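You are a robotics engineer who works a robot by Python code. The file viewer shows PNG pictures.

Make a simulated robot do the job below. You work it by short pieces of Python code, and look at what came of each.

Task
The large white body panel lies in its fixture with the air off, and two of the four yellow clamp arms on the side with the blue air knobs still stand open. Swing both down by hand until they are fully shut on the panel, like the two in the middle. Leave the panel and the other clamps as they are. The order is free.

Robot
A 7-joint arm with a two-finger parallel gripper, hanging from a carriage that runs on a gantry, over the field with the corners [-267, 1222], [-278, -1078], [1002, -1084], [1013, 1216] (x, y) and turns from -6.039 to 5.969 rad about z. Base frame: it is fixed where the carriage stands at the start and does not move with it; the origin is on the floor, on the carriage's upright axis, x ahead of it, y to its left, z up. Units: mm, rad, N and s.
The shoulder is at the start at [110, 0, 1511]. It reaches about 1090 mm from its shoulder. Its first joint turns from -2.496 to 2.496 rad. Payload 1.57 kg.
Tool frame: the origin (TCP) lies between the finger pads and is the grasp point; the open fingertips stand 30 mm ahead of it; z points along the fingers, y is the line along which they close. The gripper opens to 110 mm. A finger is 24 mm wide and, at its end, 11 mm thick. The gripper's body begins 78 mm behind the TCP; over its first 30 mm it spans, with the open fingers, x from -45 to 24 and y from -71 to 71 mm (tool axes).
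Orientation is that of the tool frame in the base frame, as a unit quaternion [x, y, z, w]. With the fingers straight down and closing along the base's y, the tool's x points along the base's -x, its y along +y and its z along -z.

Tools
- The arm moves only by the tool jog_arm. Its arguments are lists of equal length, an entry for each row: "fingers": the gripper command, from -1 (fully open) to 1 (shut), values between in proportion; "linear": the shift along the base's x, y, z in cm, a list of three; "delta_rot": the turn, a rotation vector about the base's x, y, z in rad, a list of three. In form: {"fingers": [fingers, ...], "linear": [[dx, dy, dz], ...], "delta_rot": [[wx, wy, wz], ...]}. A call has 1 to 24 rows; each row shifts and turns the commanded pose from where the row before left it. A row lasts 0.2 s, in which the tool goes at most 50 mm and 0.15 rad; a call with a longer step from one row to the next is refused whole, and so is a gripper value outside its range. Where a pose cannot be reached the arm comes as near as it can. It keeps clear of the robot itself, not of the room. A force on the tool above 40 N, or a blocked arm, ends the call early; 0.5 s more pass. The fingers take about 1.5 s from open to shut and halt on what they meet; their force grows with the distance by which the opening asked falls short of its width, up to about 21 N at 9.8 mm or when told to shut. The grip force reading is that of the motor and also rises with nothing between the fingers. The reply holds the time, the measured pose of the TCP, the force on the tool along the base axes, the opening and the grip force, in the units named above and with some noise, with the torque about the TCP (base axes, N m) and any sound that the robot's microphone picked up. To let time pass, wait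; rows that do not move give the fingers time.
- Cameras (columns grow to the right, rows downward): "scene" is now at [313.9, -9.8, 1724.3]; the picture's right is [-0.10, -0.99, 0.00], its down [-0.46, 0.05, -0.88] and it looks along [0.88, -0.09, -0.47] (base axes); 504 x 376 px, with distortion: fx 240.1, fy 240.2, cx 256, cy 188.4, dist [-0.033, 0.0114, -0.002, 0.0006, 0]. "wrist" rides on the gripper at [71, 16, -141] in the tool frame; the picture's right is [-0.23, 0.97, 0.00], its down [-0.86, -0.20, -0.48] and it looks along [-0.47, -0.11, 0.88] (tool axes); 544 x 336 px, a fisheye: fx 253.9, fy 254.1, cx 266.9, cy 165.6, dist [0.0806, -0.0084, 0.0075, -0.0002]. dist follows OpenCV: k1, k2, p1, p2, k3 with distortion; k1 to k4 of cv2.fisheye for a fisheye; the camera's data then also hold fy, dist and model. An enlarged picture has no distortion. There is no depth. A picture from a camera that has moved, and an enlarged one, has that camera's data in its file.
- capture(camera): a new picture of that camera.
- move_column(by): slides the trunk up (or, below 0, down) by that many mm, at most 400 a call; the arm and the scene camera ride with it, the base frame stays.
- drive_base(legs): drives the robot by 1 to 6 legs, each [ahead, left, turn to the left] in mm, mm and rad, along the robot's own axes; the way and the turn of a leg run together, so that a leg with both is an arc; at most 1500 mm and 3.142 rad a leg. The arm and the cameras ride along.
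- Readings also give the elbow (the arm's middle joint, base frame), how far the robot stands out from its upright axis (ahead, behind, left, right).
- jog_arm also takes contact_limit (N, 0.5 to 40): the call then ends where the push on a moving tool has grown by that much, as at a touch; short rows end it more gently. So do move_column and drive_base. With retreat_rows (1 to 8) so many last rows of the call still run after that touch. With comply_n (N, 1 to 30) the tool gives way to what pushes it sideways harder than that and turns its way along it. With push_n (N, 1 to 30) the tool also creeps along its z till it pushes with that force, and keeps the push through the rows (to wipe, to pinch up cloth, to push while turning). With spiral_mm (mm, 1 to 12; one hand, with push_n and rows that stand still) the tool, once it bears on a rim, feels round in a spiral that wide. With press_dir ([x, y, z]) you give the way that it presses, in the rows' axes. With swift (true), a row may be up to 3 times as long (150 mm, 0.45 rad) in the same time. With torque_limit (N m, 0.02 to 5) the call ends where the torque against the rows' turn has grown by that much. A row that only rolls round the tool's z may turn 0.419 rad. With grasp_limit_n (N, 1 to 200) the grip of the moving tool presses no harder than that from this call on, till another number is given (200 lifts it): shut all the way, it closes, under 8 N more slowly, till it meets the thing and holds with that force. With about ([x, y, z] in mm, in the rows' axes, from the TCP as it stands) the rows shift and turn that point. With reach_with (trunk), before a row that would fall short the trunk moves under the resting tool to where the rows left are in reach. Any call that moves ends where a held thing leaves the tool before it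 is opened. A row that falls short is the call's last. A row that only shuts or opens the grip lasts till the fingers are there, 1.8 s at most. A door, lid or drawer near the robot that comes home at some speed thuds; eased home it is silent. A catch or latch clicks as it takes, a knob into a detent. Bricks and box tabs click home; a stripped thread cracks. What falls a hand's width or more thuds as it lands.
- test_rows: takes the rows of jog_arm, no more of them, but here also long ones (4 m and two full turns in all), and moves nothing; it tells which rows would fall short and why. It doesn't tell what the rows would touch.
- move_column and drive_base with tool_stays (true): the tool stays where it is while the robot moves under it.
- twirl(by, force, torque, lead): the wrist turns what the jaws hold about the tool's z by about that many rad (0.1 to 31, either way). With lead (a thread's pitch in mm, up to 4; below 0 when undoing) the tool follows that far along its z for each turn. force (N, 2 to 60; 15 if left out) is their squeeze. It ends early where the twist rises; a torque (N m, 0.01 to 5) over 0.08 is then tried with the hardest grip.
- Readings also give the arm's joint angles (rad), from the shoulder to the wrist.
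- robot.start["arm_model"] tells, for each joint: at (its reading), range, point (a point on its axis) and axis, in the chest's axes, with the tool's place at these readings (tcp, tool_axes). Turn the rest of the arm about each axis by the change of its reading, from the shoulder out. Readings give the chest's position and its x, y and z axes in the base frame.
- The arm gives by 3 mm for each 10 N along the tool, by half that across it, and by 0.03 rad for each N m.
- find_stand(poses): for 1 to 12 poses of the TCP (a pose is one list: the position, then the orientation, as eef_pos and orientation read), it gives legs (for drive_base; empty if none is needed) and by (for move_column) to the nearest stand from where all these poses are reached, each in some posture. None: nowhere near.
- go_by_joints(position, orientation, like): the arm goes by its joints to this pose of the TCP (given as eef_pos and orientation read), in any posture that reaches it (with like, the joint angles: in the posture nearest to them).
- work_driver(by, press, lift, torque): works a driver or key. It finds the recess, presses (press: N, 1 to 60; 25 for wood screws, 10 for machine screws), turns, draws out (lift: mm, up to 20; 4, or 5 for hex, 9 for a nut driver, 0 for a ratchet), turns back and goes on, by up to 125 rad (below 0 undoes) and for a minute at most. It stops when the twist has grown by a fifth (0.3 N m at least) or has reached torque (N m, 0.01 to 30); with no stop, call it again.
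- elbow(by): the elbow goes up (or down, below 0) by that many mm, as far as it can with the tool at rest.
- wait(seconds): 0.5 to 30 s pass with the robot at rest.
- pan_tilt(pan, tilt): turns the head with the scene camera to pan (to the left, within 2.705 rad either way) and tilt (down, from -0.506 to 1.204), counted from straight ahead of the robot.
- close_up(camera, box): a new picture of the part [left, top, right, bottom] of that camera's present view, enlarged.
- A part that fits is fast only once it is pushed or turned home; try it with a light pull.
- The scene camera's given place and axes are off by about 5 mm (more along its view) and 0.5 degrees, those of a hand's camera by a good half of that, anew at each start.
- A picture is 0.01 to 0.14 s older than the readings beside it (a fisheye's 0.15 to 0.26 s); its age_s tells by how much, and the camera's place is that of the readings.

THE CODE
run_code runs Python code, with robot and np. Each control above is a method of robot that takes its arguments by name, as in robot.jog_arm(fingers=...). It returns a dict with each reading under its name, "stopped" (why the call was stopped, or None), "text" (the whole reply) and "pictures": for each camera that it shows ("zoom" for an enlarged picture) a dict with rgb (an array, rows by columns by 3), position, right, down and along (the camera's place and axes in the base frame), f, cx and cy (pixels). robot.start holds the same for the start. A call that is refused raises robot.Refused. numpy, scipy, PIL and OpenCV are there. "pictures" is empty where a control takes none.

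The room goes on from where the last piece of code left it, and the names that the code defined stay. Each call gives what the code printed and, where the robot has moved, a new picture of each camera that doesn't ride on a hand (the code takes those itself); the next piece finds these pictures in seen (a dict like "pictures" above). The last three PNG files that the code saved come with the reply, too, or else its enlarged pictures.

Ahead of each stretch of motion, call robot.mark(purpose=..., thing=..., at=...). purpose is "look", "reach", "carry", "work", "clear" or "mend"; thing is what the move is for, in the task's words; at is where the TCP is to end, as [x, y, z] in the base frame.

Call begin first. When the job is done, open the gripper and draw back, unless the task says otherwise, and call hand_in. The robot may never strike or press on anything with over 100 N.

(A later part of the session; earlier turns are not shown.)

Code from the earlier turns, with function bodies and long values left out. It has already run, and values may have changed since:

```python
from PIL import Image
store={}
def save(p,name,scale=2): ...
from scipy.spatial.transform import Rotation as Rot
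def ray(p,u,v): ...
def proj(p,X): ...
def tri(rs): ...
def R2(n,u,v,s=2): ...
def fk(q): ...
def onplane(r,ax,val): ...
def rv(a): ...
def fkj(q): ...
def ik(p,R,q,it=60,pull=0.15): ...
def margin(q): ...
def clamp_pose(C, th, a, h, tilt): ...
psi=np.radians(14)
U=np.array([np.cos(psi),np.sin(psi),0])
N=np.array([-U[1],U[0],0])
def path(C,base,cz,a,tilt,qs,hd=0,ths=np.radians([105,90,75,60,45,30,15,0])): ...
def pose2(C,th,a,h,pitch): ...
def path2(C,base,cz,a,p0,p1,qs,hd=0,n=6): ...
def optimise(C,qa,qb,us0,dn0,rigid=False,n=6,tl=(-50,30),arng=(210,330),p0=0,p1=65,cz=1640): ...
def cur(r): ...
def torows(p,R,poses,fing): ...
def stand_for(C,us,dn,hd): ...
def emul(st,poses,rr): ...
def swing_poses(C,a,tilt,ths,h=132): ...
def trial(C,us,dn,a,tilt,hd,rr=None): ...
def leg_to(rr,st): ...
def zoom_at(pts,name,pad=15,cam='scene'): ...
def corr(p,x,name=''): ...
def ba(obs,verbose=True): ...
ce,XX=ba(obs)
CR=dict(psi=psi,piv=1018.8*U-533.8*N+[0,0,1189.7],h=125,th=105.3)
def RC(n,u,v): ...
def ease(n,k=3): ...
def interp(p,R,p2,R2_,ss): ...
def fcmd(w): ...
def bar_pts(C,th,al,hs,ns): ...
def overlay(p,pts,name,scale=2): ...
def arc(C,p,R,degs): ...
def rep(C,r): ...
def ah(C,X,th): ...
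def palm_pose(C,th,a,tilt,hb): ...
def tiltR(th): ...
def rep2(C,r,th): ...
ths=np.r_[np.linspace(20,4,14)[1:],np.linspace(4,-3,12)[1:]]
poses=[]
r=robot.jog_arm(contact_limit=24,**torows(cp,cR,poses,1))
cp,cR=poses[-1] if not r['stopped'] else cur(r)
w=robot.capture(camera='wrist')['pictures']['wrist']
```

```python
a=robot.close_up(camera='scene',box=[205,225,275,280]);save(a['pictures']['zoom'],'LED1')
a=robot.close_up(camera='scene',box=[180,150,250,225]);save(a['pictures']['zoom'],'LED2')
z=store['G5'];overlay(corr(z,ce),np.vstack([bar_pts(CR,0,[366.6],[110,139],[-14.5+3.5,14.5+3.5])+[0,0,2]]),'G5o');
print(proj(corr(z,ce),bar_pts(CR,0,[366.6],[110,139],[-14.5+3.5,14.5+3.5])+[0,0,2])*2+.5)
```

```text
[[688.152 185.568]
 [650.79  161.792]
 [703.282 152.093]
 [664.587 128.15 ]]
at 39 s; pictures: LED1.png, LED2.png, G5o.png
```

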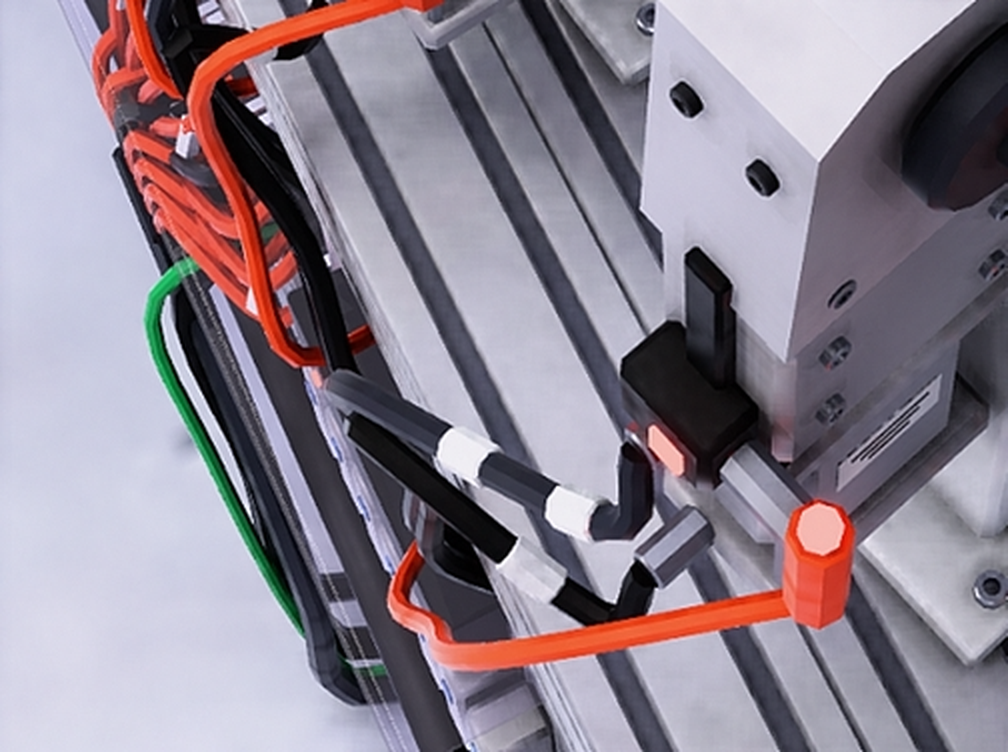

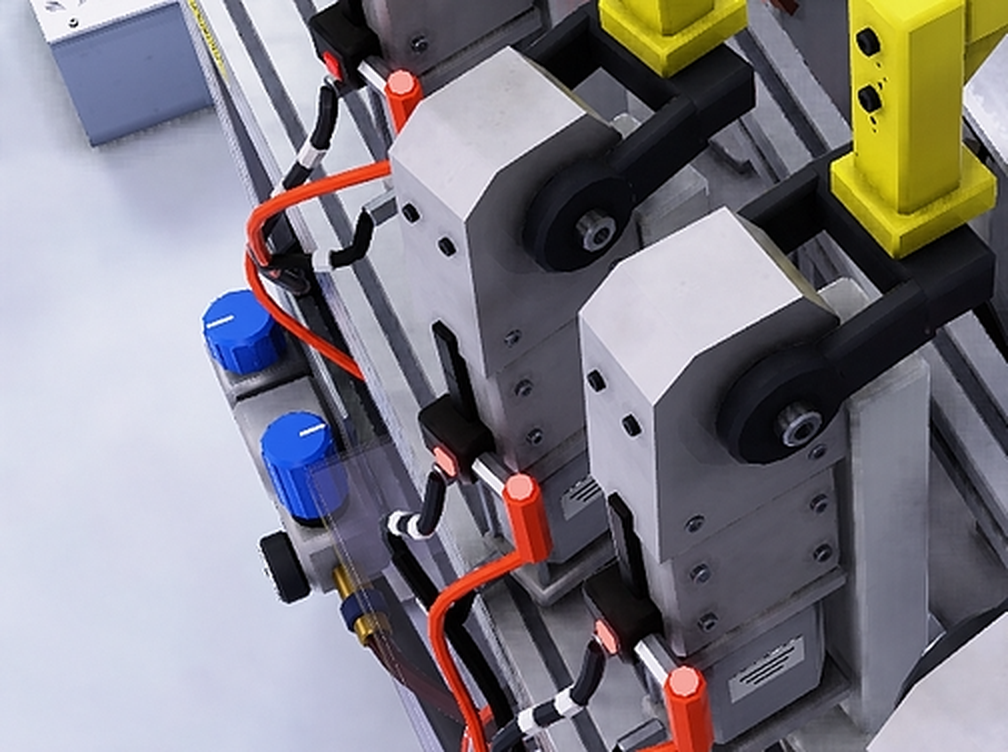

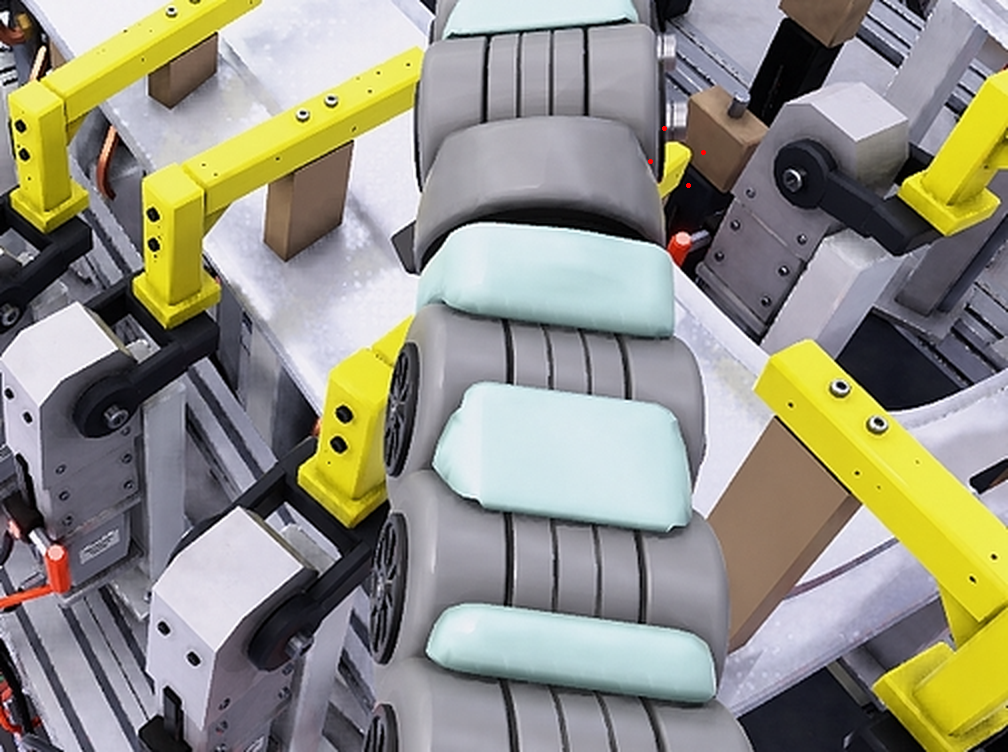

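```python
cp,cR=cur(r)
poses=arc(CR,cp,cR,[0.6,1.2,1.7,2.1,2.1,2.1,2.1])
r=robot.jog_arm(**torows(cp,cR,poses,1));print(r['text']);rep2(CR,r,0.9-2.1)
cp,cR=poses[-1] if not r['stopped'] else cur(r)
```

```text
time: 40.7
eef_pos: [1373.1, -207.7, 1264.1]
orientation: [-0.121, 0.978, 0.022, 0.17]
wrist_force: [-12.1, -13.4, 17.2]
mean force: [-15.24, -17.6, 17.32]
torque: [-0.46, -0.38, 0.08]
width: 30.2
grip_force: 21.1
joint angles: [0.391, 0.52, -0.216, 0.023, -0.222, -0.461, 0.698]
elbow: [1148.7, -400.0, 1544.9]
joints allow a turn about the tool's z of: [2.443, -3.665]
trunk travel left (down, up): [-568.0, 27.0]
robot x, y, heading: [741.7, -808.2, 0.894]
stands out: [900.0, 140.0, 108.0, 157.0]
chest position: [739.6, -810.6, 1629.4]
chest axes: [[0.6288, 0.7776, -0.0004], [-0.7776, 0.6288, -0.0002], [0.0001, 0.0005, 1.0]]
head pan, tilt: [0.199, 0.951]
stops so far: 1, the hardest at 42 N
t 40.7 cmd -1.2 theta 1.0 a 216.7 n 3.6 F tan -22.6 rad -3.0 n -10.1 hinge M -5.93 T [ 0.48  -0.256 -0.258] w 30.2 stop None q [0.391, 0.52, -0.216, 0.023, -0.222, -0.461, 0.698] elb [1148.7, -400.0, 1544.9]
at 41 s; pictures: scene
```

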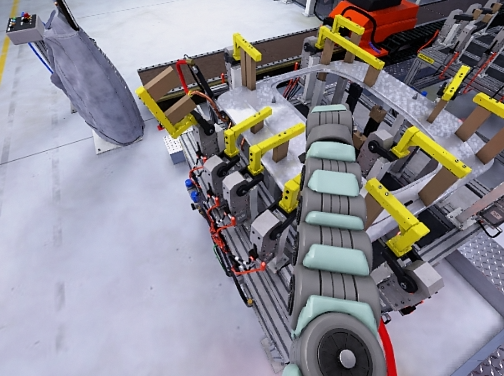

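```python
CL=dict(psi=np.radians(14.3),piv=1165.7*U+(49.3-1.0)*N+[0,0,1145.7],h=137,th=105.3)
AL=205;HL=151
def tiltL(th): return 18
def chest_stand(rr):
    ax=np.array(rr['chest axes']);return np.array([rr['chest position'][0],rr['chest position'][1],np.arctan2(ax[0][1],ax[0][0])])
sn=chest_stand(r);print(sn)
gL,gLR=palm_pose(CL,105.3,AL,18,HL+2)
preL=gL-175*gLR[:,2]
print('grasp',gL,'pre',preL,'tips',ah(CL,preL+gLR@[12,0,30],105.3))
p,R=cur(r)
def exit_path(stL):
    dl=np.r_[stL[:2]-sn[:2],0]
    tgt=preL-dl
    out=p-135*R[:,2]
    ps=[(p-45*k*R[:,2],R) for k in (1,2,3)]
    # bezier for the TCP, slerp for the hand
    c1=out+[-110,-28,70];c2=tgt+[80,20,190]
    w=Rot.from_matrix(gLR@R.T).as_rotvec()
    for s in np.linspace(0,1,9)[1:]:
        q=(1-s)**3*out+3*s*(1-s)**2*c1+3*s*s*(1-s)*c2+s**3*tgt
        ps.append((q,rv(w*s)@R))
    sw=[palm_pose(CL,th,AL,18,HL) for th in np.linspace(105.3,-3,12)]
    return ps,[(a_-dl,b_) for a_,b_ in sw]
for us,dn in ((-400,-360),(-375,-360),(-350,-360),(-375,-330),(-375,-400),(-340,-400)):
    stL=stand_for(CL,us,dn,sn[2]);ps,sw=exit_path(stL)
    print(us,dn,stL,robot.test_rows(**torows(cp,cR,ps+sw,0))['text'][:300])
for q,RR in ps: print(q.round(),ah(CR,q+RR@[0,0,30],0).round(),(q-233*RR[:,2]).round())
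```

```text
[ 739.6   -810.6      0.891]
grasp [ 974.371  291.909 1365.945] pre [ 832.637  255.781 1269.866] tips [195.708 220.425  -1.384]
-400 -360 [ 749.196 -202.735    0.891] every row is in reach
-375 -360 [ 773.454 -196.687    0.891] would fall short: row 11 (row 11: joint 6 at its end (1 is at the shoulder); short by 4.0 mm and 0.017 rad; another posture of the arm reaches the last pose; with reach_with the robot looks for a place from which the rows are in reach)
-350 -360 [ 797.711 -190.639    0.891] would fall short: row 11 (row 11: joint 6 at its end (1 is at the shoulder); short by 16.0 mm and 0.052 rad; another posture of the arm reaches the last pose; with reach_with the robot looks for a place from which the rows are in reach)
-375 -330 [ 766.196 -167.578    0.891] every row is in reach
-375 -400 [ 783.131 -235.499    0.891] would fall short: row 11 (row 11: joint 6 at its end (1 is at the shoulder); short by 12.0 mm and 0.035 rad; the last pose is in reach with the trunk moved by -50.0 mm; with reach_with the robot looks for a place from which the rows are in reach)
-340 -400 [ 817.091 -227.032    0.891] would fall short: row 11 (row 11: joint 6 at its end (1 is at the shoulder); short by 33.0 mm and 0.087 rad; another posture of the arm reaches the last pose; with reach_with the robot looks for a place from which the rows are in reach)
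[1358. -211. 1306.] [258.  91.   4.] [1282. -231. 1526.]
[1344. -215. 1349.] [243. 133.   3.] [1267. -235. 1568.]
[1329. -219. 1391.] [228. 175.   3.] [1253. -239. 1610.]
[1276. -231. 1414.] [180. 201.   5.] [1154. -262. 1610.]
[1204. -245. 1428.] [112. 220.   8.] [1043. -286. 1591.]
[1120. -260. 1434.] [ 31. 230.  14.] [ 927. -310. 1555.]
[1031. -276. 1428.] [-57. 231.  20.] [ 817. -331. 1502.]
[ 943. -292. 1410.] [-145.  220.   26.] [ 718. -349. 1433.]
[ 863. -306. 1379.] [-226.  195.   31.] [ 639. -363. 1349.]
[ 798. -319. 1333.] [-293.  155.   35.] [ 587. -372. 1251.]
[ 755. -328. 1270.] [-340.   99.   37.] [ 566. -376. 1142.]
at 41 s; pictures: scene
```

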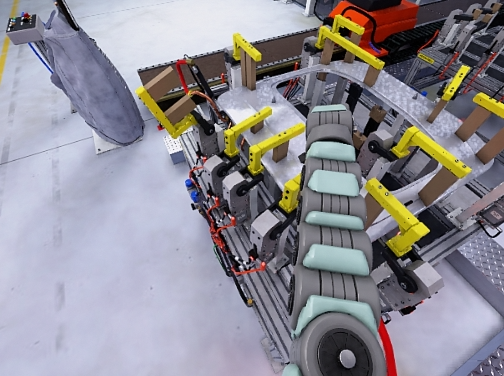

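```python
preL=gL-165*gLR[:,2]
stL=stand_for(CL,-390,-345,sn[2]);ps,sw=exit_path(stL)
print(stL,robot.test_rows(**torows(cp,cR,ps+sw,0))['text'][:300])
dl=np.r_[stL[:2]-sn[:2],0];tgt=preL-dl
p1,R1=arc(CR,cp,cR,[-2.1])[0]
out=p1-135*R1[:,2];c1=out+[-110,-28,70];c2=tgt+[80,20,190];wv=Rot.from_matrix(gLR@R1.T).as_rotvec()
dense=[(p1+(out-p1)*s,0.) for s in np.linspace(0,1,40)[:-1]]+[((1-s)**3*out+3*s*(1-s)**2*c1+3*s*s*(1-s)*c2+s**3*tgt,s) for s in np.linspace(0,1,200)]
D=np.array([d[0] for d in dense]);S=np.array([d[1] for d in dense]);Ls=np.r_[0,np.cumsum(np.linalg.norm(np.diff(D,axis=0),axis=1))]
tt=ease(22,3)*Ls[-1]
poses=[(p1,R1),(p1,R1)]+[(np.array([np.interp(t_,Ls,D[:,k]) for k in range(3)]),rv(wv*np.interp(t_,Ls,S))@R1) for t_ in tt]
rows=torows(cp,cR,poses,[1]+[fcmd(66)]*23)
print(np.linalg.norm(rows['linear'],axis=1).max(),np.linalg.norm(rows['delta_rot'],axis=1).max())
tr=robot.test_rows(**rows)['text'];print(tr)
if 'every row' in tr:
    robot.mark(purpose='clear',thing='right yellow clamp arm',at=tgt.round().tolist())
    r=robot.jog_arm(**rows);print(r['text'])
    cp,cR=poses[-1] if not r['stopped'] else cur(r)
    zoom_at(bar_pts(CR,0,[-40,400],[-80,160],[-60,60]),'G6',pad=8)
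```

```text
[ 755.27  -185.762    0.891] every row is in reach
3.592535254235547 0.1405783614467739
every row is in reach
time: 47.1
eef_pos: [826.2, -365.2, 1278.1]
orientation: [-0.059, 0.479, 0.114, 0.869]
wrist_force: [0.2, 0.0, -0.4]
torque: [-0.03, -0.04, -0.01]
width: 66.1
grip_force: 0.0
joint angles: [-1.185, 0.044, -0.134, 0.276, -2.332, -0.686, 1.67]
elbow: [675.2, -626.2, 1170.1]
joints allow a turn about the tool's z of: [1.222, -4.887]
trunk travel left (down, up): [-568.0, 27.0]
robot x, y, heading: [740.9, -807.4, 0.89]
stands out: [452.0, 140.0, 395.0, 100.0]
chest position: [739.7, -810.4, 1629.7]
chest axes: [[0.6287, 0.7776, 0.0], [-0.7776, 0.6287, -0.0001], [0.0, 0.0001, 1.0]]
head pan, tilt: [0.199, 0.951]
stops so far: 1, the hardest at 42 N
at 47 s; pictures: scene, G6.png
```

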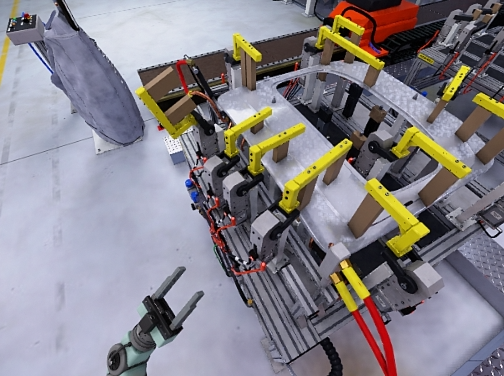

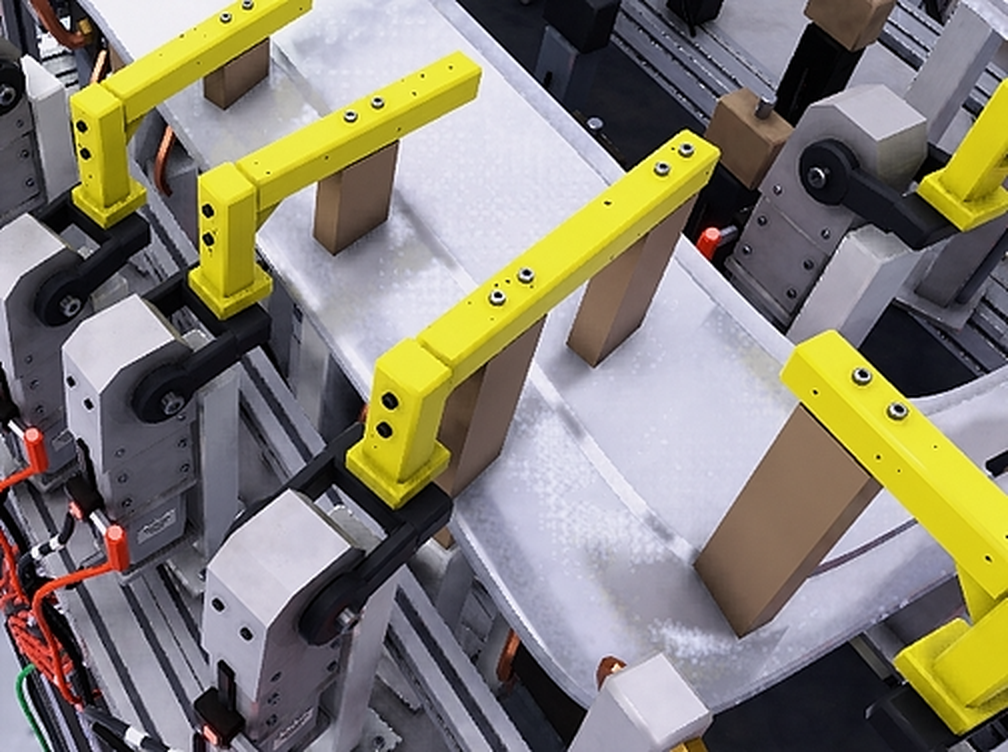

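```python
C0=dict(CR);C0['piv']=CR['piv']+3.5*N+[0,0,2]
bb=[ah(C0,XX['Rb%d'%i],105.3) for i in (1,2,3,4)]
for th in (-1,0,1,2): print(th,(proj(corr(store['G6'],ce),np.vstack([bar_pts(C0,th,[b[0]],[b[1]],[0]) for b in bb]))*2+.5).round().ravel())
sn=chest_stand(r);d=stL[:2]-sn[:2];c,s=np.cos(sn[2]),np.sin(sn[2])
lg=[float(c*d[0]+s*d[1]),float(-s*d[0]+c*d[1]),0.];print(lg)
robot.mark(purpose='reach',thing='left open yellow clamp arm',at=preL.round().tolist())
r=robot.drive_base(legs=[lg]);print(r['text'])
p,R=cur(r);wd=r['width']
tips=np.array([p+R@[x,s*(wd/2+k),30] for s in (-1,1) for k in (0,11) for x in (-12,12)])
z=robot.close_up(camera='wrist',box=[170,20,370,200])['pictures']['zoom']
overlay(z,np.vstack([tips]+[XX['Lb%d'%i] for i in (1,2,3,4)]),'wL')
print(proj(z,[XX['Lb%d'%i] for i in (1,2,3,4)])*2+.5)
zoom_at(np.vstack([tips,p-60*R[:,2],XX['Lb1'],XX['Lpiv'],XX['Lblk1R']]),'F5',pad=14)
keep=store['F5'];overlay(corr(keep,ce),np.vstack([tips,XX['Lpiv'],bar_pts(CL,105.3,[100,205,323],[122,151],[-15,15])]),'F5');store['F5']=keep
```

```text
-1 [699. 152. 674. 171. 542. 270. 511. 294.]
0 [699. 146. 674. 166. 540. 269. 509. 294.]
1 [700. 141. 674. 162. 539. 267. 507. 293.]
2 [700. 136. 674. 157. 537. 266. 505. 292.]
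[495.5262890769244, 380.61672635071886, 0.0]
time: 50.7
eef_pos: [841.0, 267.1, 1278.9]
orientation: [-0.059, 0.478, 0.112, 0.869]
wrist_force: [1.1, -0.4, 1.0]
torque: [0.02, 0.02, 0.01]
width: 66.1
grip_force: 0.1
joint angles: [-1.185, 0.044, -0.134, 0.274, -2.33, -0.688, 1.67]
elbow: [687.0, 7.3, 1167.4]
trunk travel left (down, up): [-568.0, 27.0]
robot x, y, heading: [754.4, -179.2, 0.886]
stands out: [452.0, 140.0, 396.0, 100.0]
chest position: [753.5, -178.8, 1628.7]
chest axes: [[0.6312, 0.7756, 0.0], [-0.7756, 0.6312, 0.0], [0.0, 0.0, 1.0]]
head pan, tilt: [0.199, 0.951]
stops so far: 1, the hardest at 42 N
[[578.088 889.512]
 [555.212 813.175]
 [422.479 351.926]
 [373.532 188.383]]
at 51 s; pictures: scene, wL.png, F5.png
```

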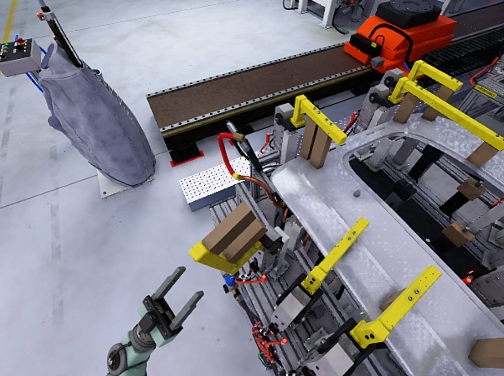

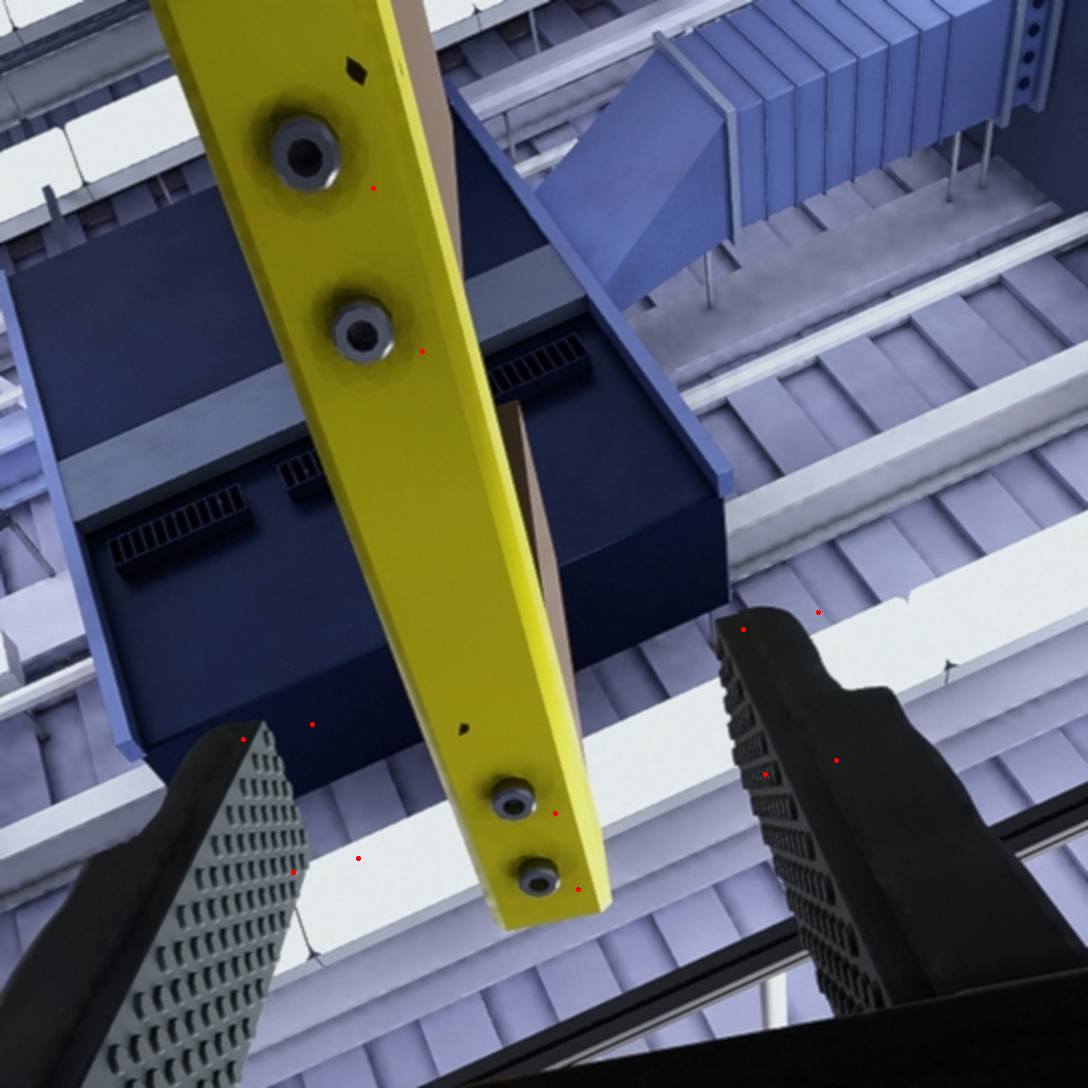

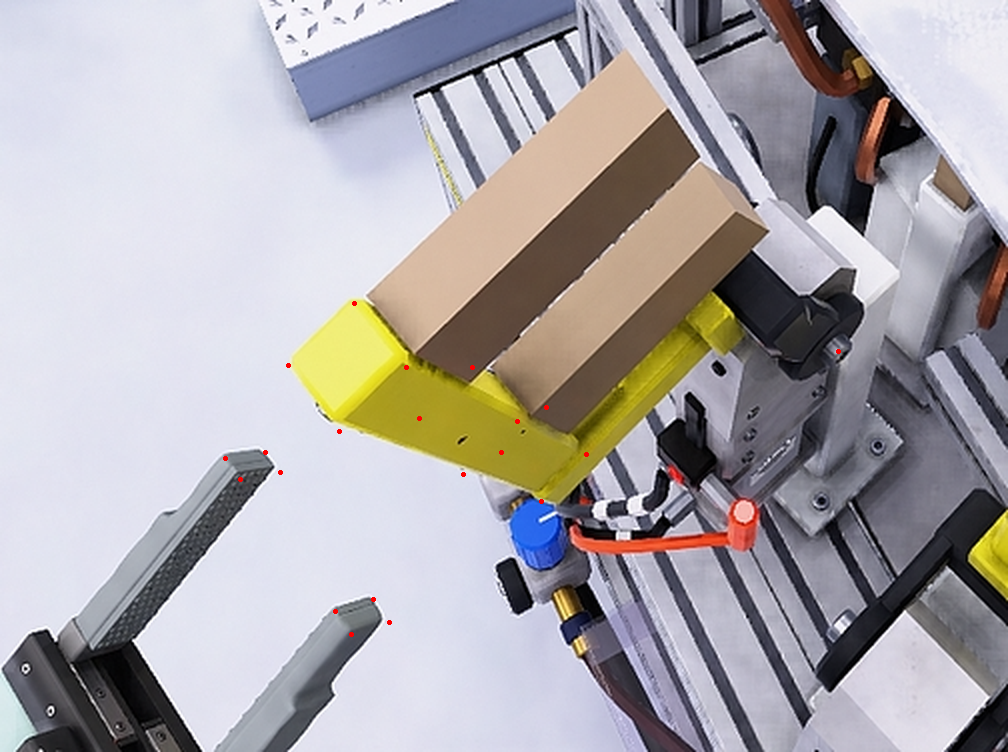

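```python
CL['piv']=CL['piv']-0.7*N+[0,0,-2]
gL,gLR=palm_pose(CL,105.3,AL,18,HL+3)
p,R=cur(r)
ss=np.array([0.10,0.29,0.50,0.69,0.83,0.92,0.975,1.0])
poses=interp(p,R,gL,gLR,ss)
# take out the side error early, before the fingertips reach the bar
poses=[(q+N*((gL-q)@N)*min(1,s*3),RR) for (q,RR),s in zip(poses,ss)]+[(gL,gLR)]
rows=torows(p,R,poses,[fcmd(66)]*8+[1])
sw=[palm_pose(CL,th,AL,18,HL) for th in np.linspace(100,-4,14)]
tr=robot.test_rows(**torows(p,R,poses+sw,0))['text'];print(tr)
if 'every row' in tr:
    robot.mark(purpose='reach',thing='left open yellow clamp arm',at=gL.round().tolist())
    r=robot.jog_arm(**rows);print(r['text']);rep2(CL,r,105.3)
    cp,cR=poses[-1] if not r['stopped'] else cur(r)
    w=robot.capture(camera='wrist')['pictures']['wrist'];save(w,'w8')
    zoom_at(bar_pts(CL,105.3,[60,330],[-20,260],[-40,40]),'G7',pad=10)
```

```text
every row is in reach
time: 53.7
eef_pos: [973.4, 292.1, 1362.6]
orientation: [-0.06, 0.473, 0.112, 0.872]
wrist_force: [-0.6, 2.9, 0.0]
torque: [-0.1, -0.04, 0.21]
width: 29.9
grip_force: 21.5
joint angles: [-0.972, -0.01, -0.038, 0.414, -2.225, -0.522, 1.513]
elbow: [774.8, 20.0, 1172.6]
joints allow a turn about the tool's z of: [1.571, -4.712]
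trunk travel left (down, up): [-568.0, 27.0]
robot x, y, heading: [754.4, -178.8, 0.886]
stands out: [544.0, 140.0, 308.0, 105.0]
chest position: [753.0, -178.6, 1629.7]
chest axes: [[0.6312, 0.7756, 0.0001], [-0.7756, 0.6312, 0.0001], [0.0, -0.0002, 1.0]]
head pan, tilt: [0.199, 0.951]
stops so far: 1, the hardest at 42 N
t 53.7 cmd 105.3 theta 106.5 a 207.5 n 0.3 F tan 0.1 rad -0.1 n 3.0 hinge M 0.01 T [-0.234 -0.013  0.025] w 29.9 stop None q [-0.972, -0.01, -0.038, 0.414, -2.225, -0.522, 1.513] elb [774.8, 20.0, 1172.6]
at 54 s; pictures: scene, w8.png, G7.png
```

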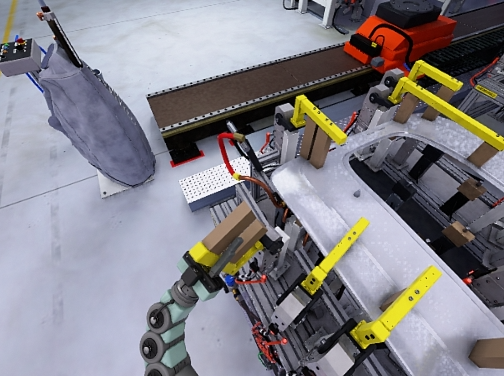

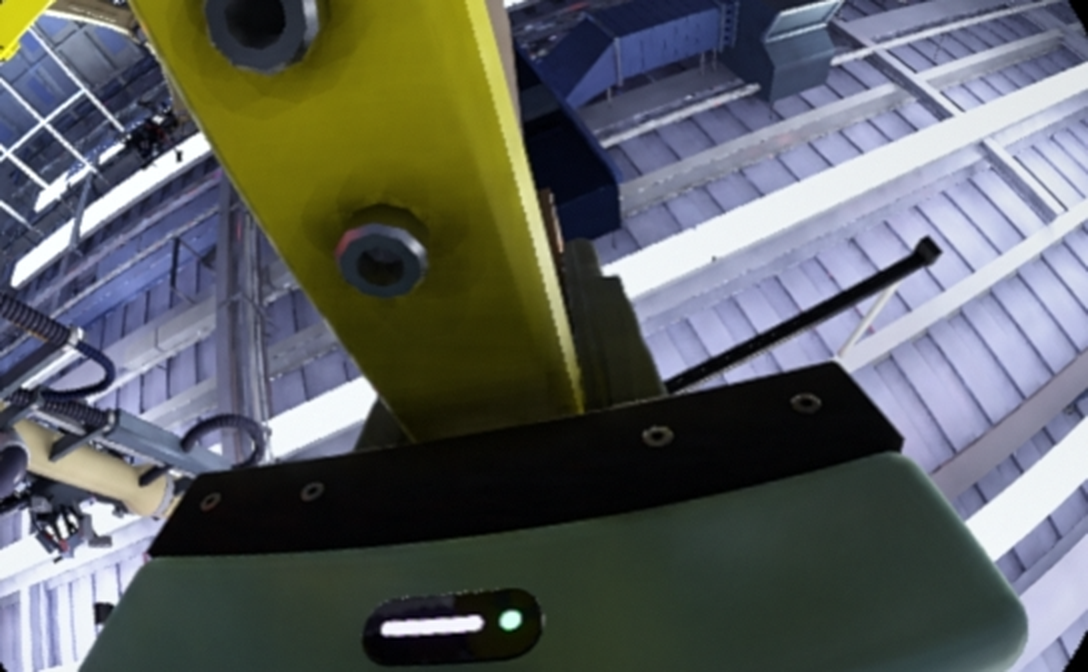

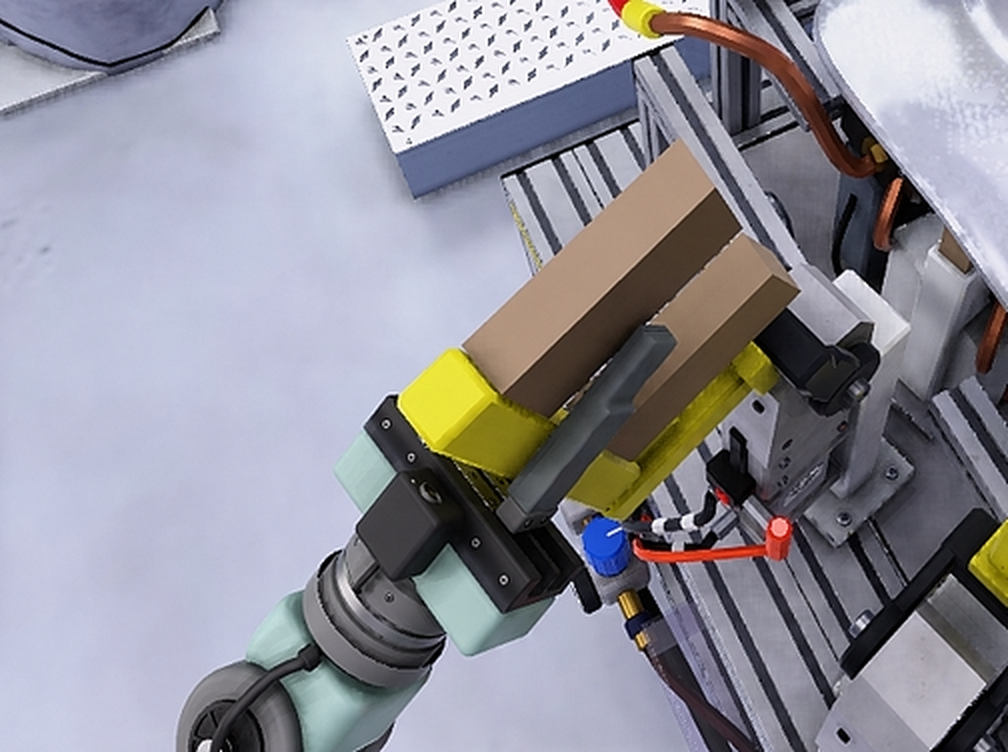

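```python
robot.mark(purpose='work',thing='left open yellow clamp arm',at=palm_pose(CL,0,AL,18,HL)[0].round().tolist())
def stretch(t0,t1,n=24,**kw):
    global r,cp,cR
    ths=np.linspace(t0,t1,n+1)[1:]
    poses=[palm_pose(CL,th,AL,18,HL) for th in ths]
    r=robot.jog_arm(**kw,**torows(cp,cR,poses,1));rep2(CL,r,t1)
    cp,cR=poses[-1] if not r['stopped'] else cur(r)
    F=np.array(r['wrist_force'])
    return r['stopped'] is None and abs(F@N)<10 and np.linalg.norm(F)<27
ok=stretch(105.9,79)
if ok: ok=stretch(79,49)
if ok: ok=stretch(49,17)
print(r['text'])
w=robot.capture(camera='wrist')['pictures']['wrist'];save(w,'w9')
zoom_at(bar_pts(CL,15,[0,400],[-40,260],[-100,100]),'G8',pad=10)
```

```text
t 59.0 cmd 79.0 theta 82.1 a 209.0 n 1.1 F tan -18.4 rad 7.1 n 2.3 hinge M -4.25 T [-0.095  0.932 -0.039] w 29.9 stop None q [-0.661, 0.028, -0.347, 0.545, -2.08, -0.305, 0.962] elb [708.9, 91.7, 1276.9]
t 64.3 cmd 49.0 theta 51.4 a 208.7 n 2.6 F tan -14.7 rad 5.4 n 0.5 hinge M -3.11 T [-0.489  1.001 -0.135] w 30.0 stop None q [-0.206, 0.157, -0.489, 0.531, -1.553, -0.386, 0.192] elb [804.6, 210.6, 1389.9]
t 69.6 cmd 17.0 theta 18.1 a 205.3 n 5.0 F tan -5.1 rad -0.2 n 5.8 hinge M -0.66 T [ 0.287  0.587 -0.059] w 30.2 stop None q [0.449, 0.281, -0.478, 0.328, -1.018, -0.569, 0.353] elb [1019.4, 229.8, 1435.4]
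time: 69.6
eef_pos: [1323.7, 384.2, 1298.5]
orientation: [-0.121, 0.949, 0.036, 0.287]
wrist_force: [-5.5, 4.6, 2.8]
torque: [-0.41, 0.5, -0.11]
width: 30.2
grip_force: 20.7
joint angles: [0.449, 0.281, -0.478, 0.328, -1.018, -0.569, 0.353]
elbow: [1019.4, 229.8, 1435.4]
joints allow a turn about the tool's z of: [2.618, -3.316]
trunk travel left (down, up): [-568.0, 27.0]
robot x, y, heading: [754.4, -178.7, 0.886]
stands out: [833.0, 140.0, 122.0, 125.0]
chest position: [751.0, -179.3, 1630.6]
chest axes: [[0.6312, 0.7757, -0.0002], [-0.7757, 0.6312, 0.0009], [0.0008, -0.0004, 1.0]]
head pan, tilt: [0.199, 0.951]
stops so far: 1, the hardest at 42 N
at 70 s; pictures: scene, w9.png, G8.png
```

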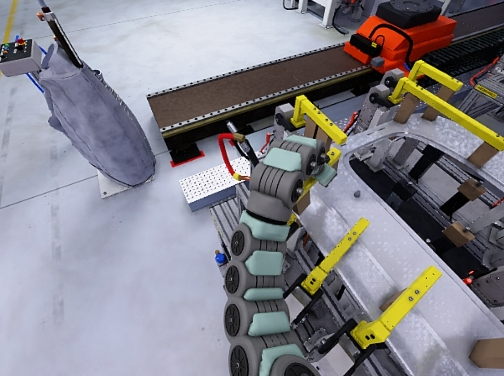

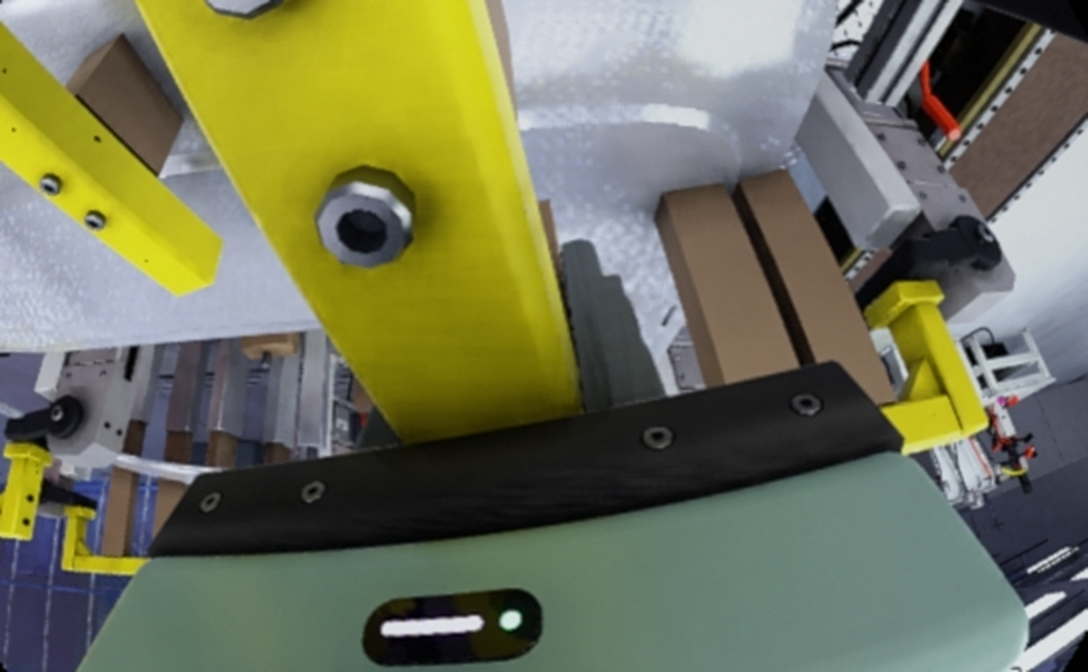

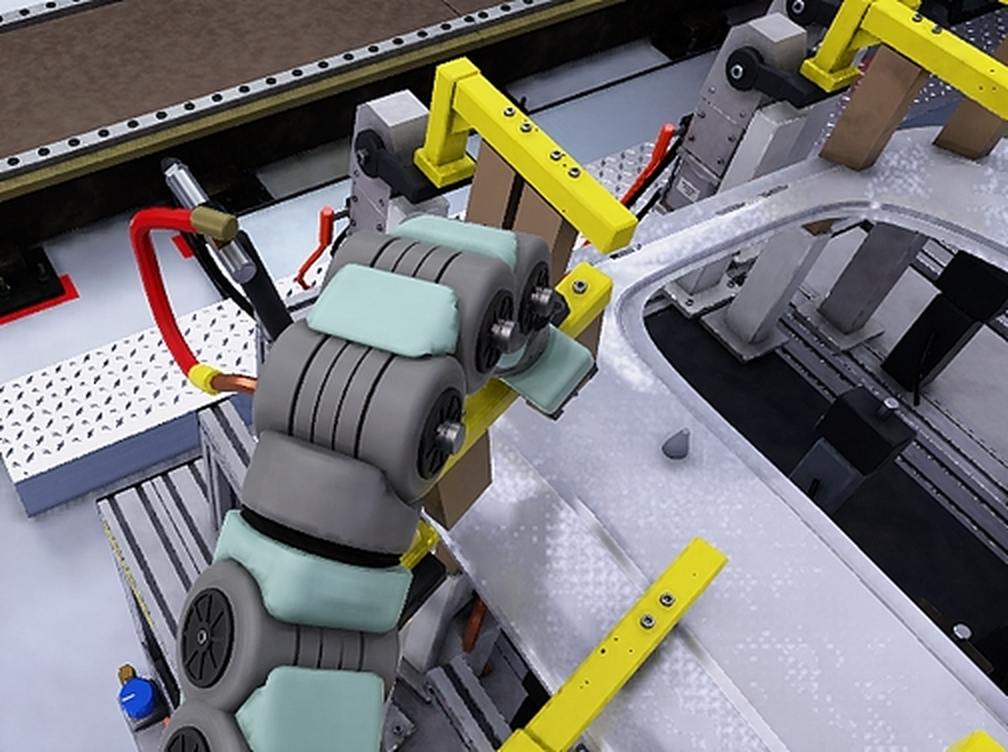

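```python
ths=np.r_[np.linspace(17,4,12)[1:],np.linspace(4,-4,14)[1:]]
poses=[]
for th in ths:
    pp,RR=palm_pose(CL,th,AL,18,HL);poses.append((pp+N*3.0*min(1,(17-th)/6),RR))
rows=torows(cp,cR,poses,1);print(robot.test_rows(**rows)['text'])
r=robot.jog_arm(contact_limit=26,**rows);print(r['text']);rep2(CL,r,ths[-1])
cp,cR=poses[-1] if not r['stopped'] else cur(r)
w=robot.capture(camera='wrist')['pictures']['wrist'];save(w,'w10')
a=robot.close_up(camera='scene',box=[215,235,295,305]);save(a['pictures']['zoom'],'LED3')
```

```text
every row is in reach
time: 74.8
eef_pos: [1360.4, 393.1, 1226.4]
orientation: [-0.125, 0.981, 0.019, 0.143]
wrist_force: [-0.5, -0.2, -0.5]
torque: [-0.22, -0.21, -0.17]
width: 29.7
grip_force: 21.5
joint angles: [0.55, 0.428, -0.325, 0.126, -0.358, -0.534, 0.639]
elbow: [1146.2, 206.6, 1478.8]
joints allow a turn about the tool's z of: [2.443, -3.665]
trunk travel left (down, up): [-569.0, 26.0]
robot x, y, heading: [754.5, -178.8, 0.886]
stands out: [861.0, 140.0, 108.0, 157.0]
chest position: [751.5, -179.6, 1630.5]
chest axes: [[0.6313, 0.7755, -0.0002], [-0.7755, 0.6313, 0.0], [0.0001, 0.0001, 1.0]]
head pan, tilt: [0.199, 0.951]
stops so far: 1, the hardest at 42 N
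stopped in row 22: the force on the tool changed by as much as was asked; the commanded pose now lies on the row's line, as far along as the tool got
t 74.8 cmd -4.0 theta 0.2 a 204.5 n 4.7 F tan 0.1 rad -0.7 n -0.1 hinge M -0.07 T [ 0.303 -0.148  0.087] w 29.7 stop stopped in row 22: the force on the tool changed by as much as was asked; the commanded pose now lies on the row's line, as far along as the tool got q [0.55, 0.428, -0.325, 0.126, -0.358, -0.534, 0.639] elb [1146.2, 206.6, 1478.8]
at 75 s; pictures: scene, w10.png, LED3.png
```

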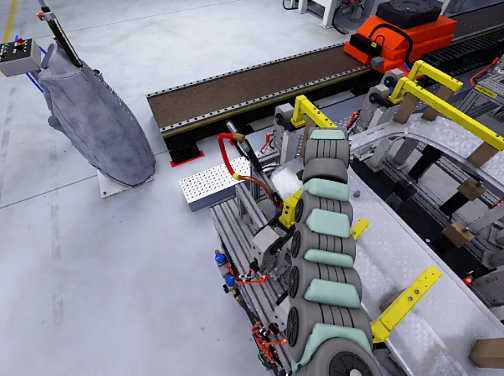

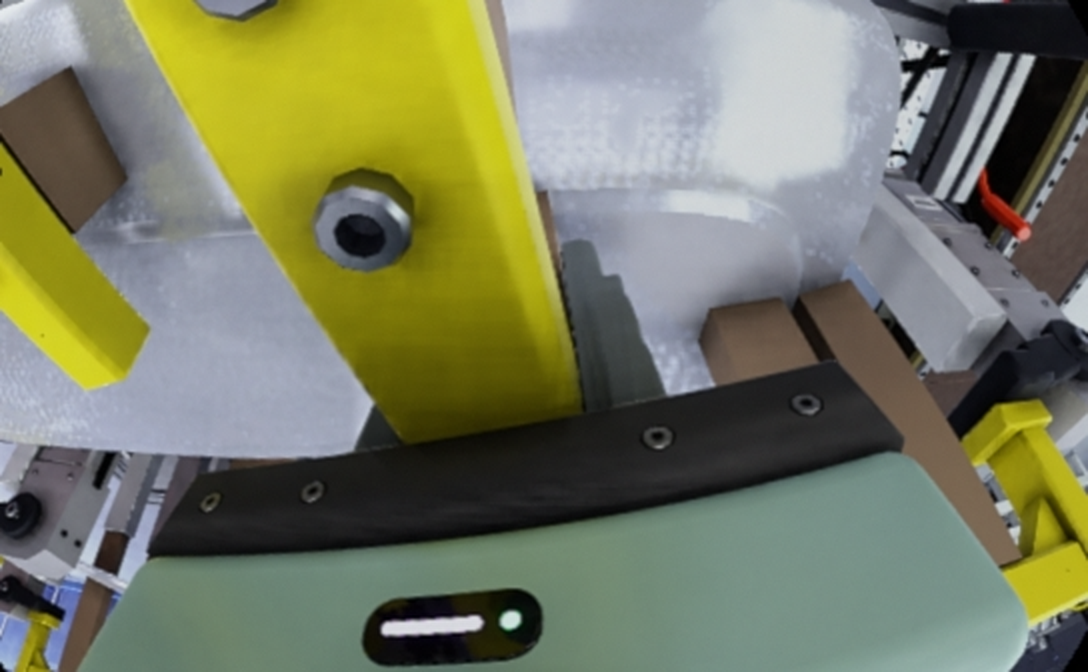

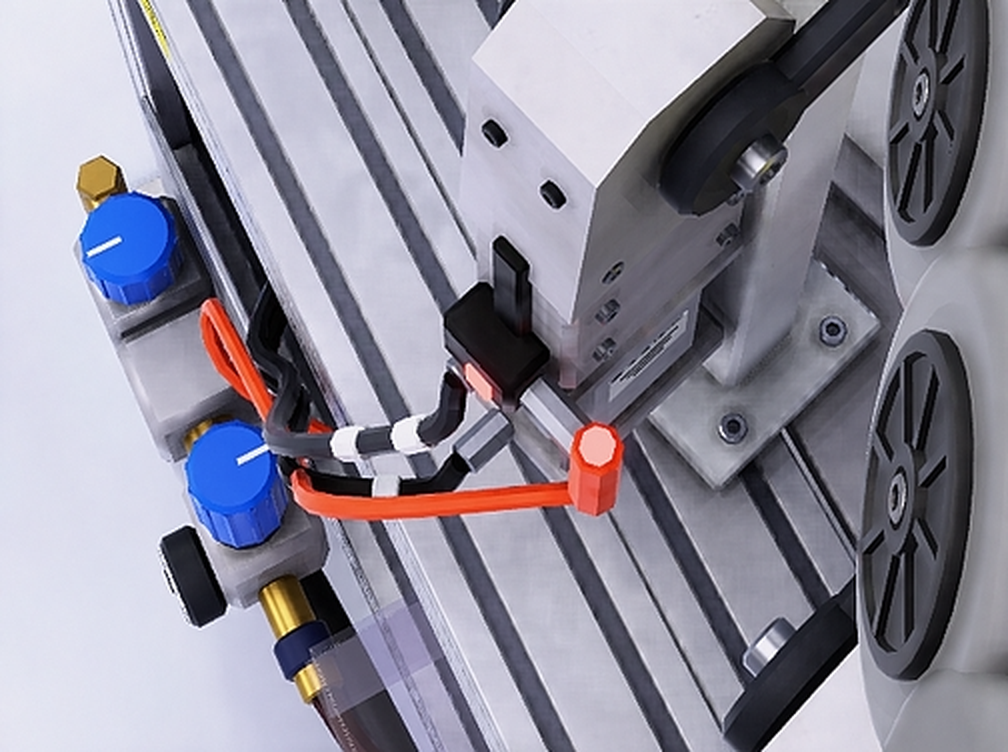

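```python
p1,R1=cur(r)
out=p1-140*R1[:,2];tgt=np.array([900.,275,1410]);c1=out+[-50,-13,70];c2=tgt+[140,35,20]
wv=-N*np.radians(55)
dense=[(p1+(out-p1)*s,0.) for s in np.linspace(0,1,40)[:-1]]+[((1-s)**3*out+3*s*(1-s)**2*c1+3*s*s*(1-s)*c2+s**3*tgt,s) for s in np.linspace(0,1,200)]
D=np.array([d[0] for d in dense]);S=np.array([d[1] for d in dense]);Ls=np.r_[0,np.cumsum(np.linalg.norm(np.diff(D,axis=0),axis=1))]
tt=ease(17,3)*Ls[-1]
poses=[(p1,R1)]+[(np.array([np.interp(t_,Ls,D[:,k]) for k in range(3)]),rv(wv*np.interp(t_,Ls,S))@R1) for t_ in tt]
fing=[fcmd(66)]*7+list(np.linspace(fcmd(66),-1,5)[1:])+[-1]*7
rows=torows(p1,R1,poses,fing)
print(np.linalg.norm(rows['linear'],axis=1).max(),np.linalg.norm(rows['delta_rot'],axis=1).max())
print([tuple(ah(CL,q+RR@[0,0,30],0).round()[:2].tolist()) for q,RR in poses])
tr=robot.test_rows(**rows)['text'];print(tr)
if 'every row' in tr:
    robot.mark(purpose='clear',thing='left yellow clamp arm',at=tgt.tolist())
    r=robot.jog_arm(**rows);print(r['text'])
    zoom_at(bar_pts(CL,0,[-60,380],[-60,160],[-80,80]),'G9',pad=8)
    s=robot.capture(camera='scene')['pictures']['scene'];save(s,'s5',2)
```

```text
3.930835248482765 0.11648220009413696
[(258.0, 54.0), (254.0, 67.0), (247.0, 92.0), (236.0, 129.0), (224.0, 167.0), (208.0, 201.0), (177.0, 222.0), (142.0, 235.0), (106.0, 245.0), (69.0, 251.0), (31.0, 256.0), (-7.0, 259.0), (-45.0, 260.0), (-83.0, 261.0), (-121.0, 261.0), (-159.0, 259.0), (-185.0, 258.0), (-197.0, 257.0)]
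every row is in reach
time: 79.6
eef_pos: [900.5, 274.7, 1410.3]
orientation: [-0.102, 0.809, 0.069, 0.574]
wrist_force: [0.5, 0.6, 0.4]
torque: [-0.01, -0.01, 0.04]
width: 110.1
grip_force: 0.1
joint angles: [-1.299, 0.133, -0.278, 0.578, -2.136, -0.562, 0.585]
elbow: [598.4, 75.5, 1339.1]
joints allow a turn about the tool's z of: [2.443, -3.84]
trunk travel left (down, up): [-569.0, 26.0]
robot x, y, heading: [754.4, -178.8, 0.886]
stands out: [510.0, 140.0, 394.0, 100.0]
chest position: [751.5, -179.6, 1630.1]
chest axes: [[0.6312, 0.7756, 0.0], [-0.7756, 0.6312, 0.0], [0.0, 0.0, 1.0]]
head pan, tilt: [0.199, 0.951]
stops so far: 1, the hardest at 42 N
at 80 s; pictures: scene, G9.png, s5.png
```

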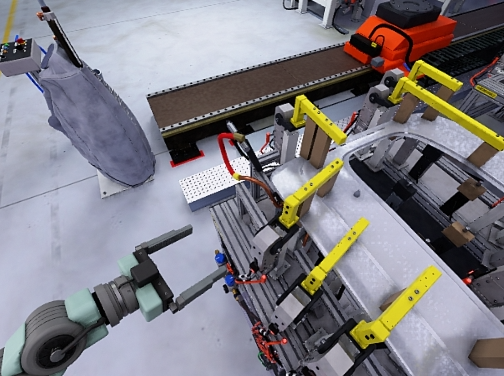

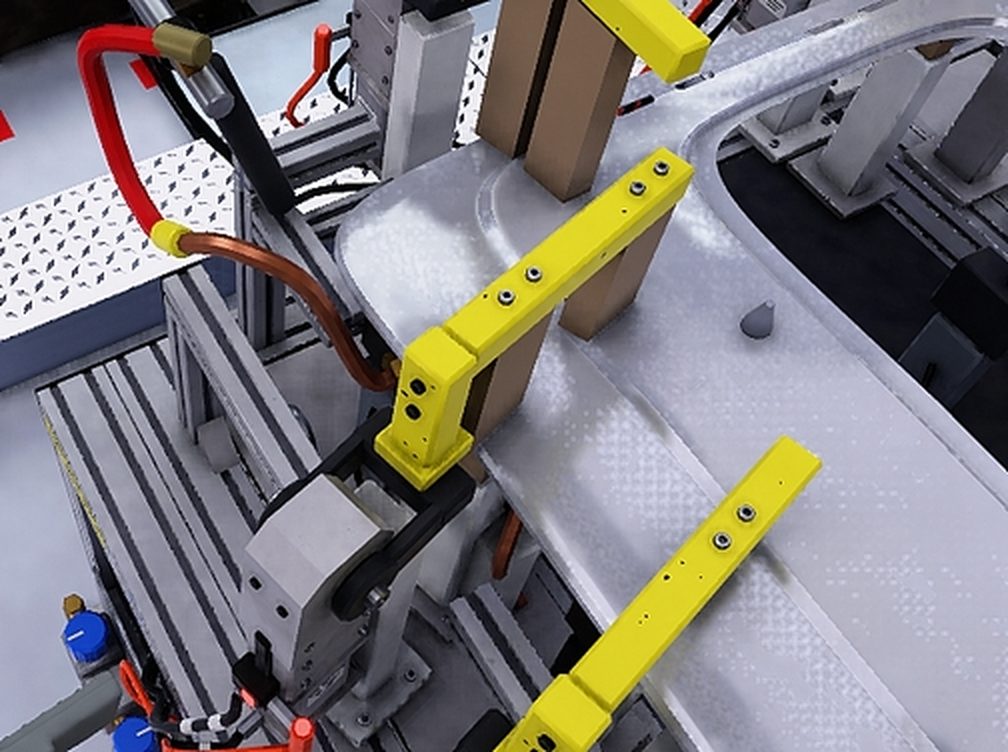

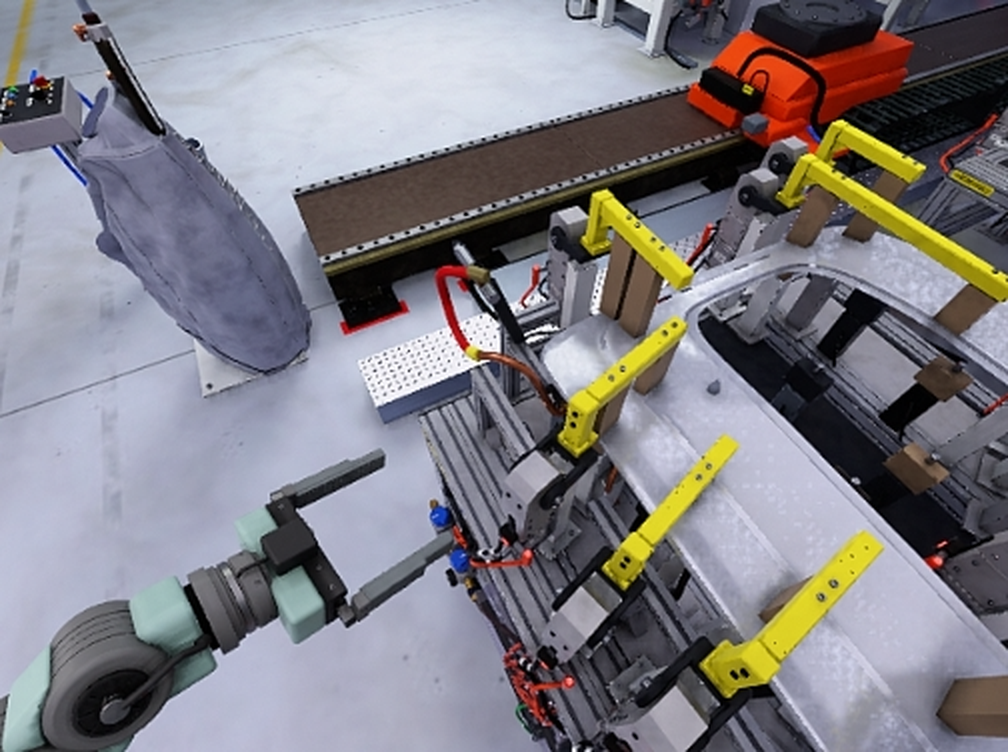

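```python
w=robot.capture(camera='wrist')['pictures']['wrist']
Image.fromarray(np.asarray(w['rgb']).astype('uint8')).rotate(180).resize((1088,672),Image.LANCZOS).save('wend.png')
uv=proj(w,[[1030,-290,1050],[1050,320,1000],[1010,130,950],[1020,-60,1000],[1450,-190,1330],[1130,-270,1190]]);print(uv)
C0=dict(psi=psi,piv=1165.7*U+49.3*N+[0,0,1145.7])
bb=[ah(C0,XX['Lb%d'%i],105.3) for i in (1,2,3,4)]
for th in (-1,0,1,2): print(th,(proj(corr(store['G9'],ce),np.vstack([bar_pts(C0,th,[b[0]],[b[1]],[0]) for b in bb]))*2+.5).round().ravel())
z=robot.close_up(camera='wrist',box=[0,0,300,230])['pictures']['zoom']
im=Image.fromarray(np.asarray(z['rgb']).astype('uint8')).rotate(180);im.resize((im.width*2,im.height*2),Image.LANCZOS).save('wend2.png')
```

```text
[[-106.33    27.248]
 [ 223.376 -120.517]
 [  88.245 -137.495]
 [ -21.53   -62.195]
 [  74.086  152.638]
 [ -51.748  103.921]]
-1 [674. 172. 650. 191. 545. 276. 519. 297.]
0 [674. 168. 650. 188. 543. 276. 516. 297.]
1 [674. 165. 649. 186. 541. 275. 514. 297.]
2 [673. 162. 649. 183. 539. 275. 512. 297.]
at 80 s; pictures: wend.png, wend2.png
```

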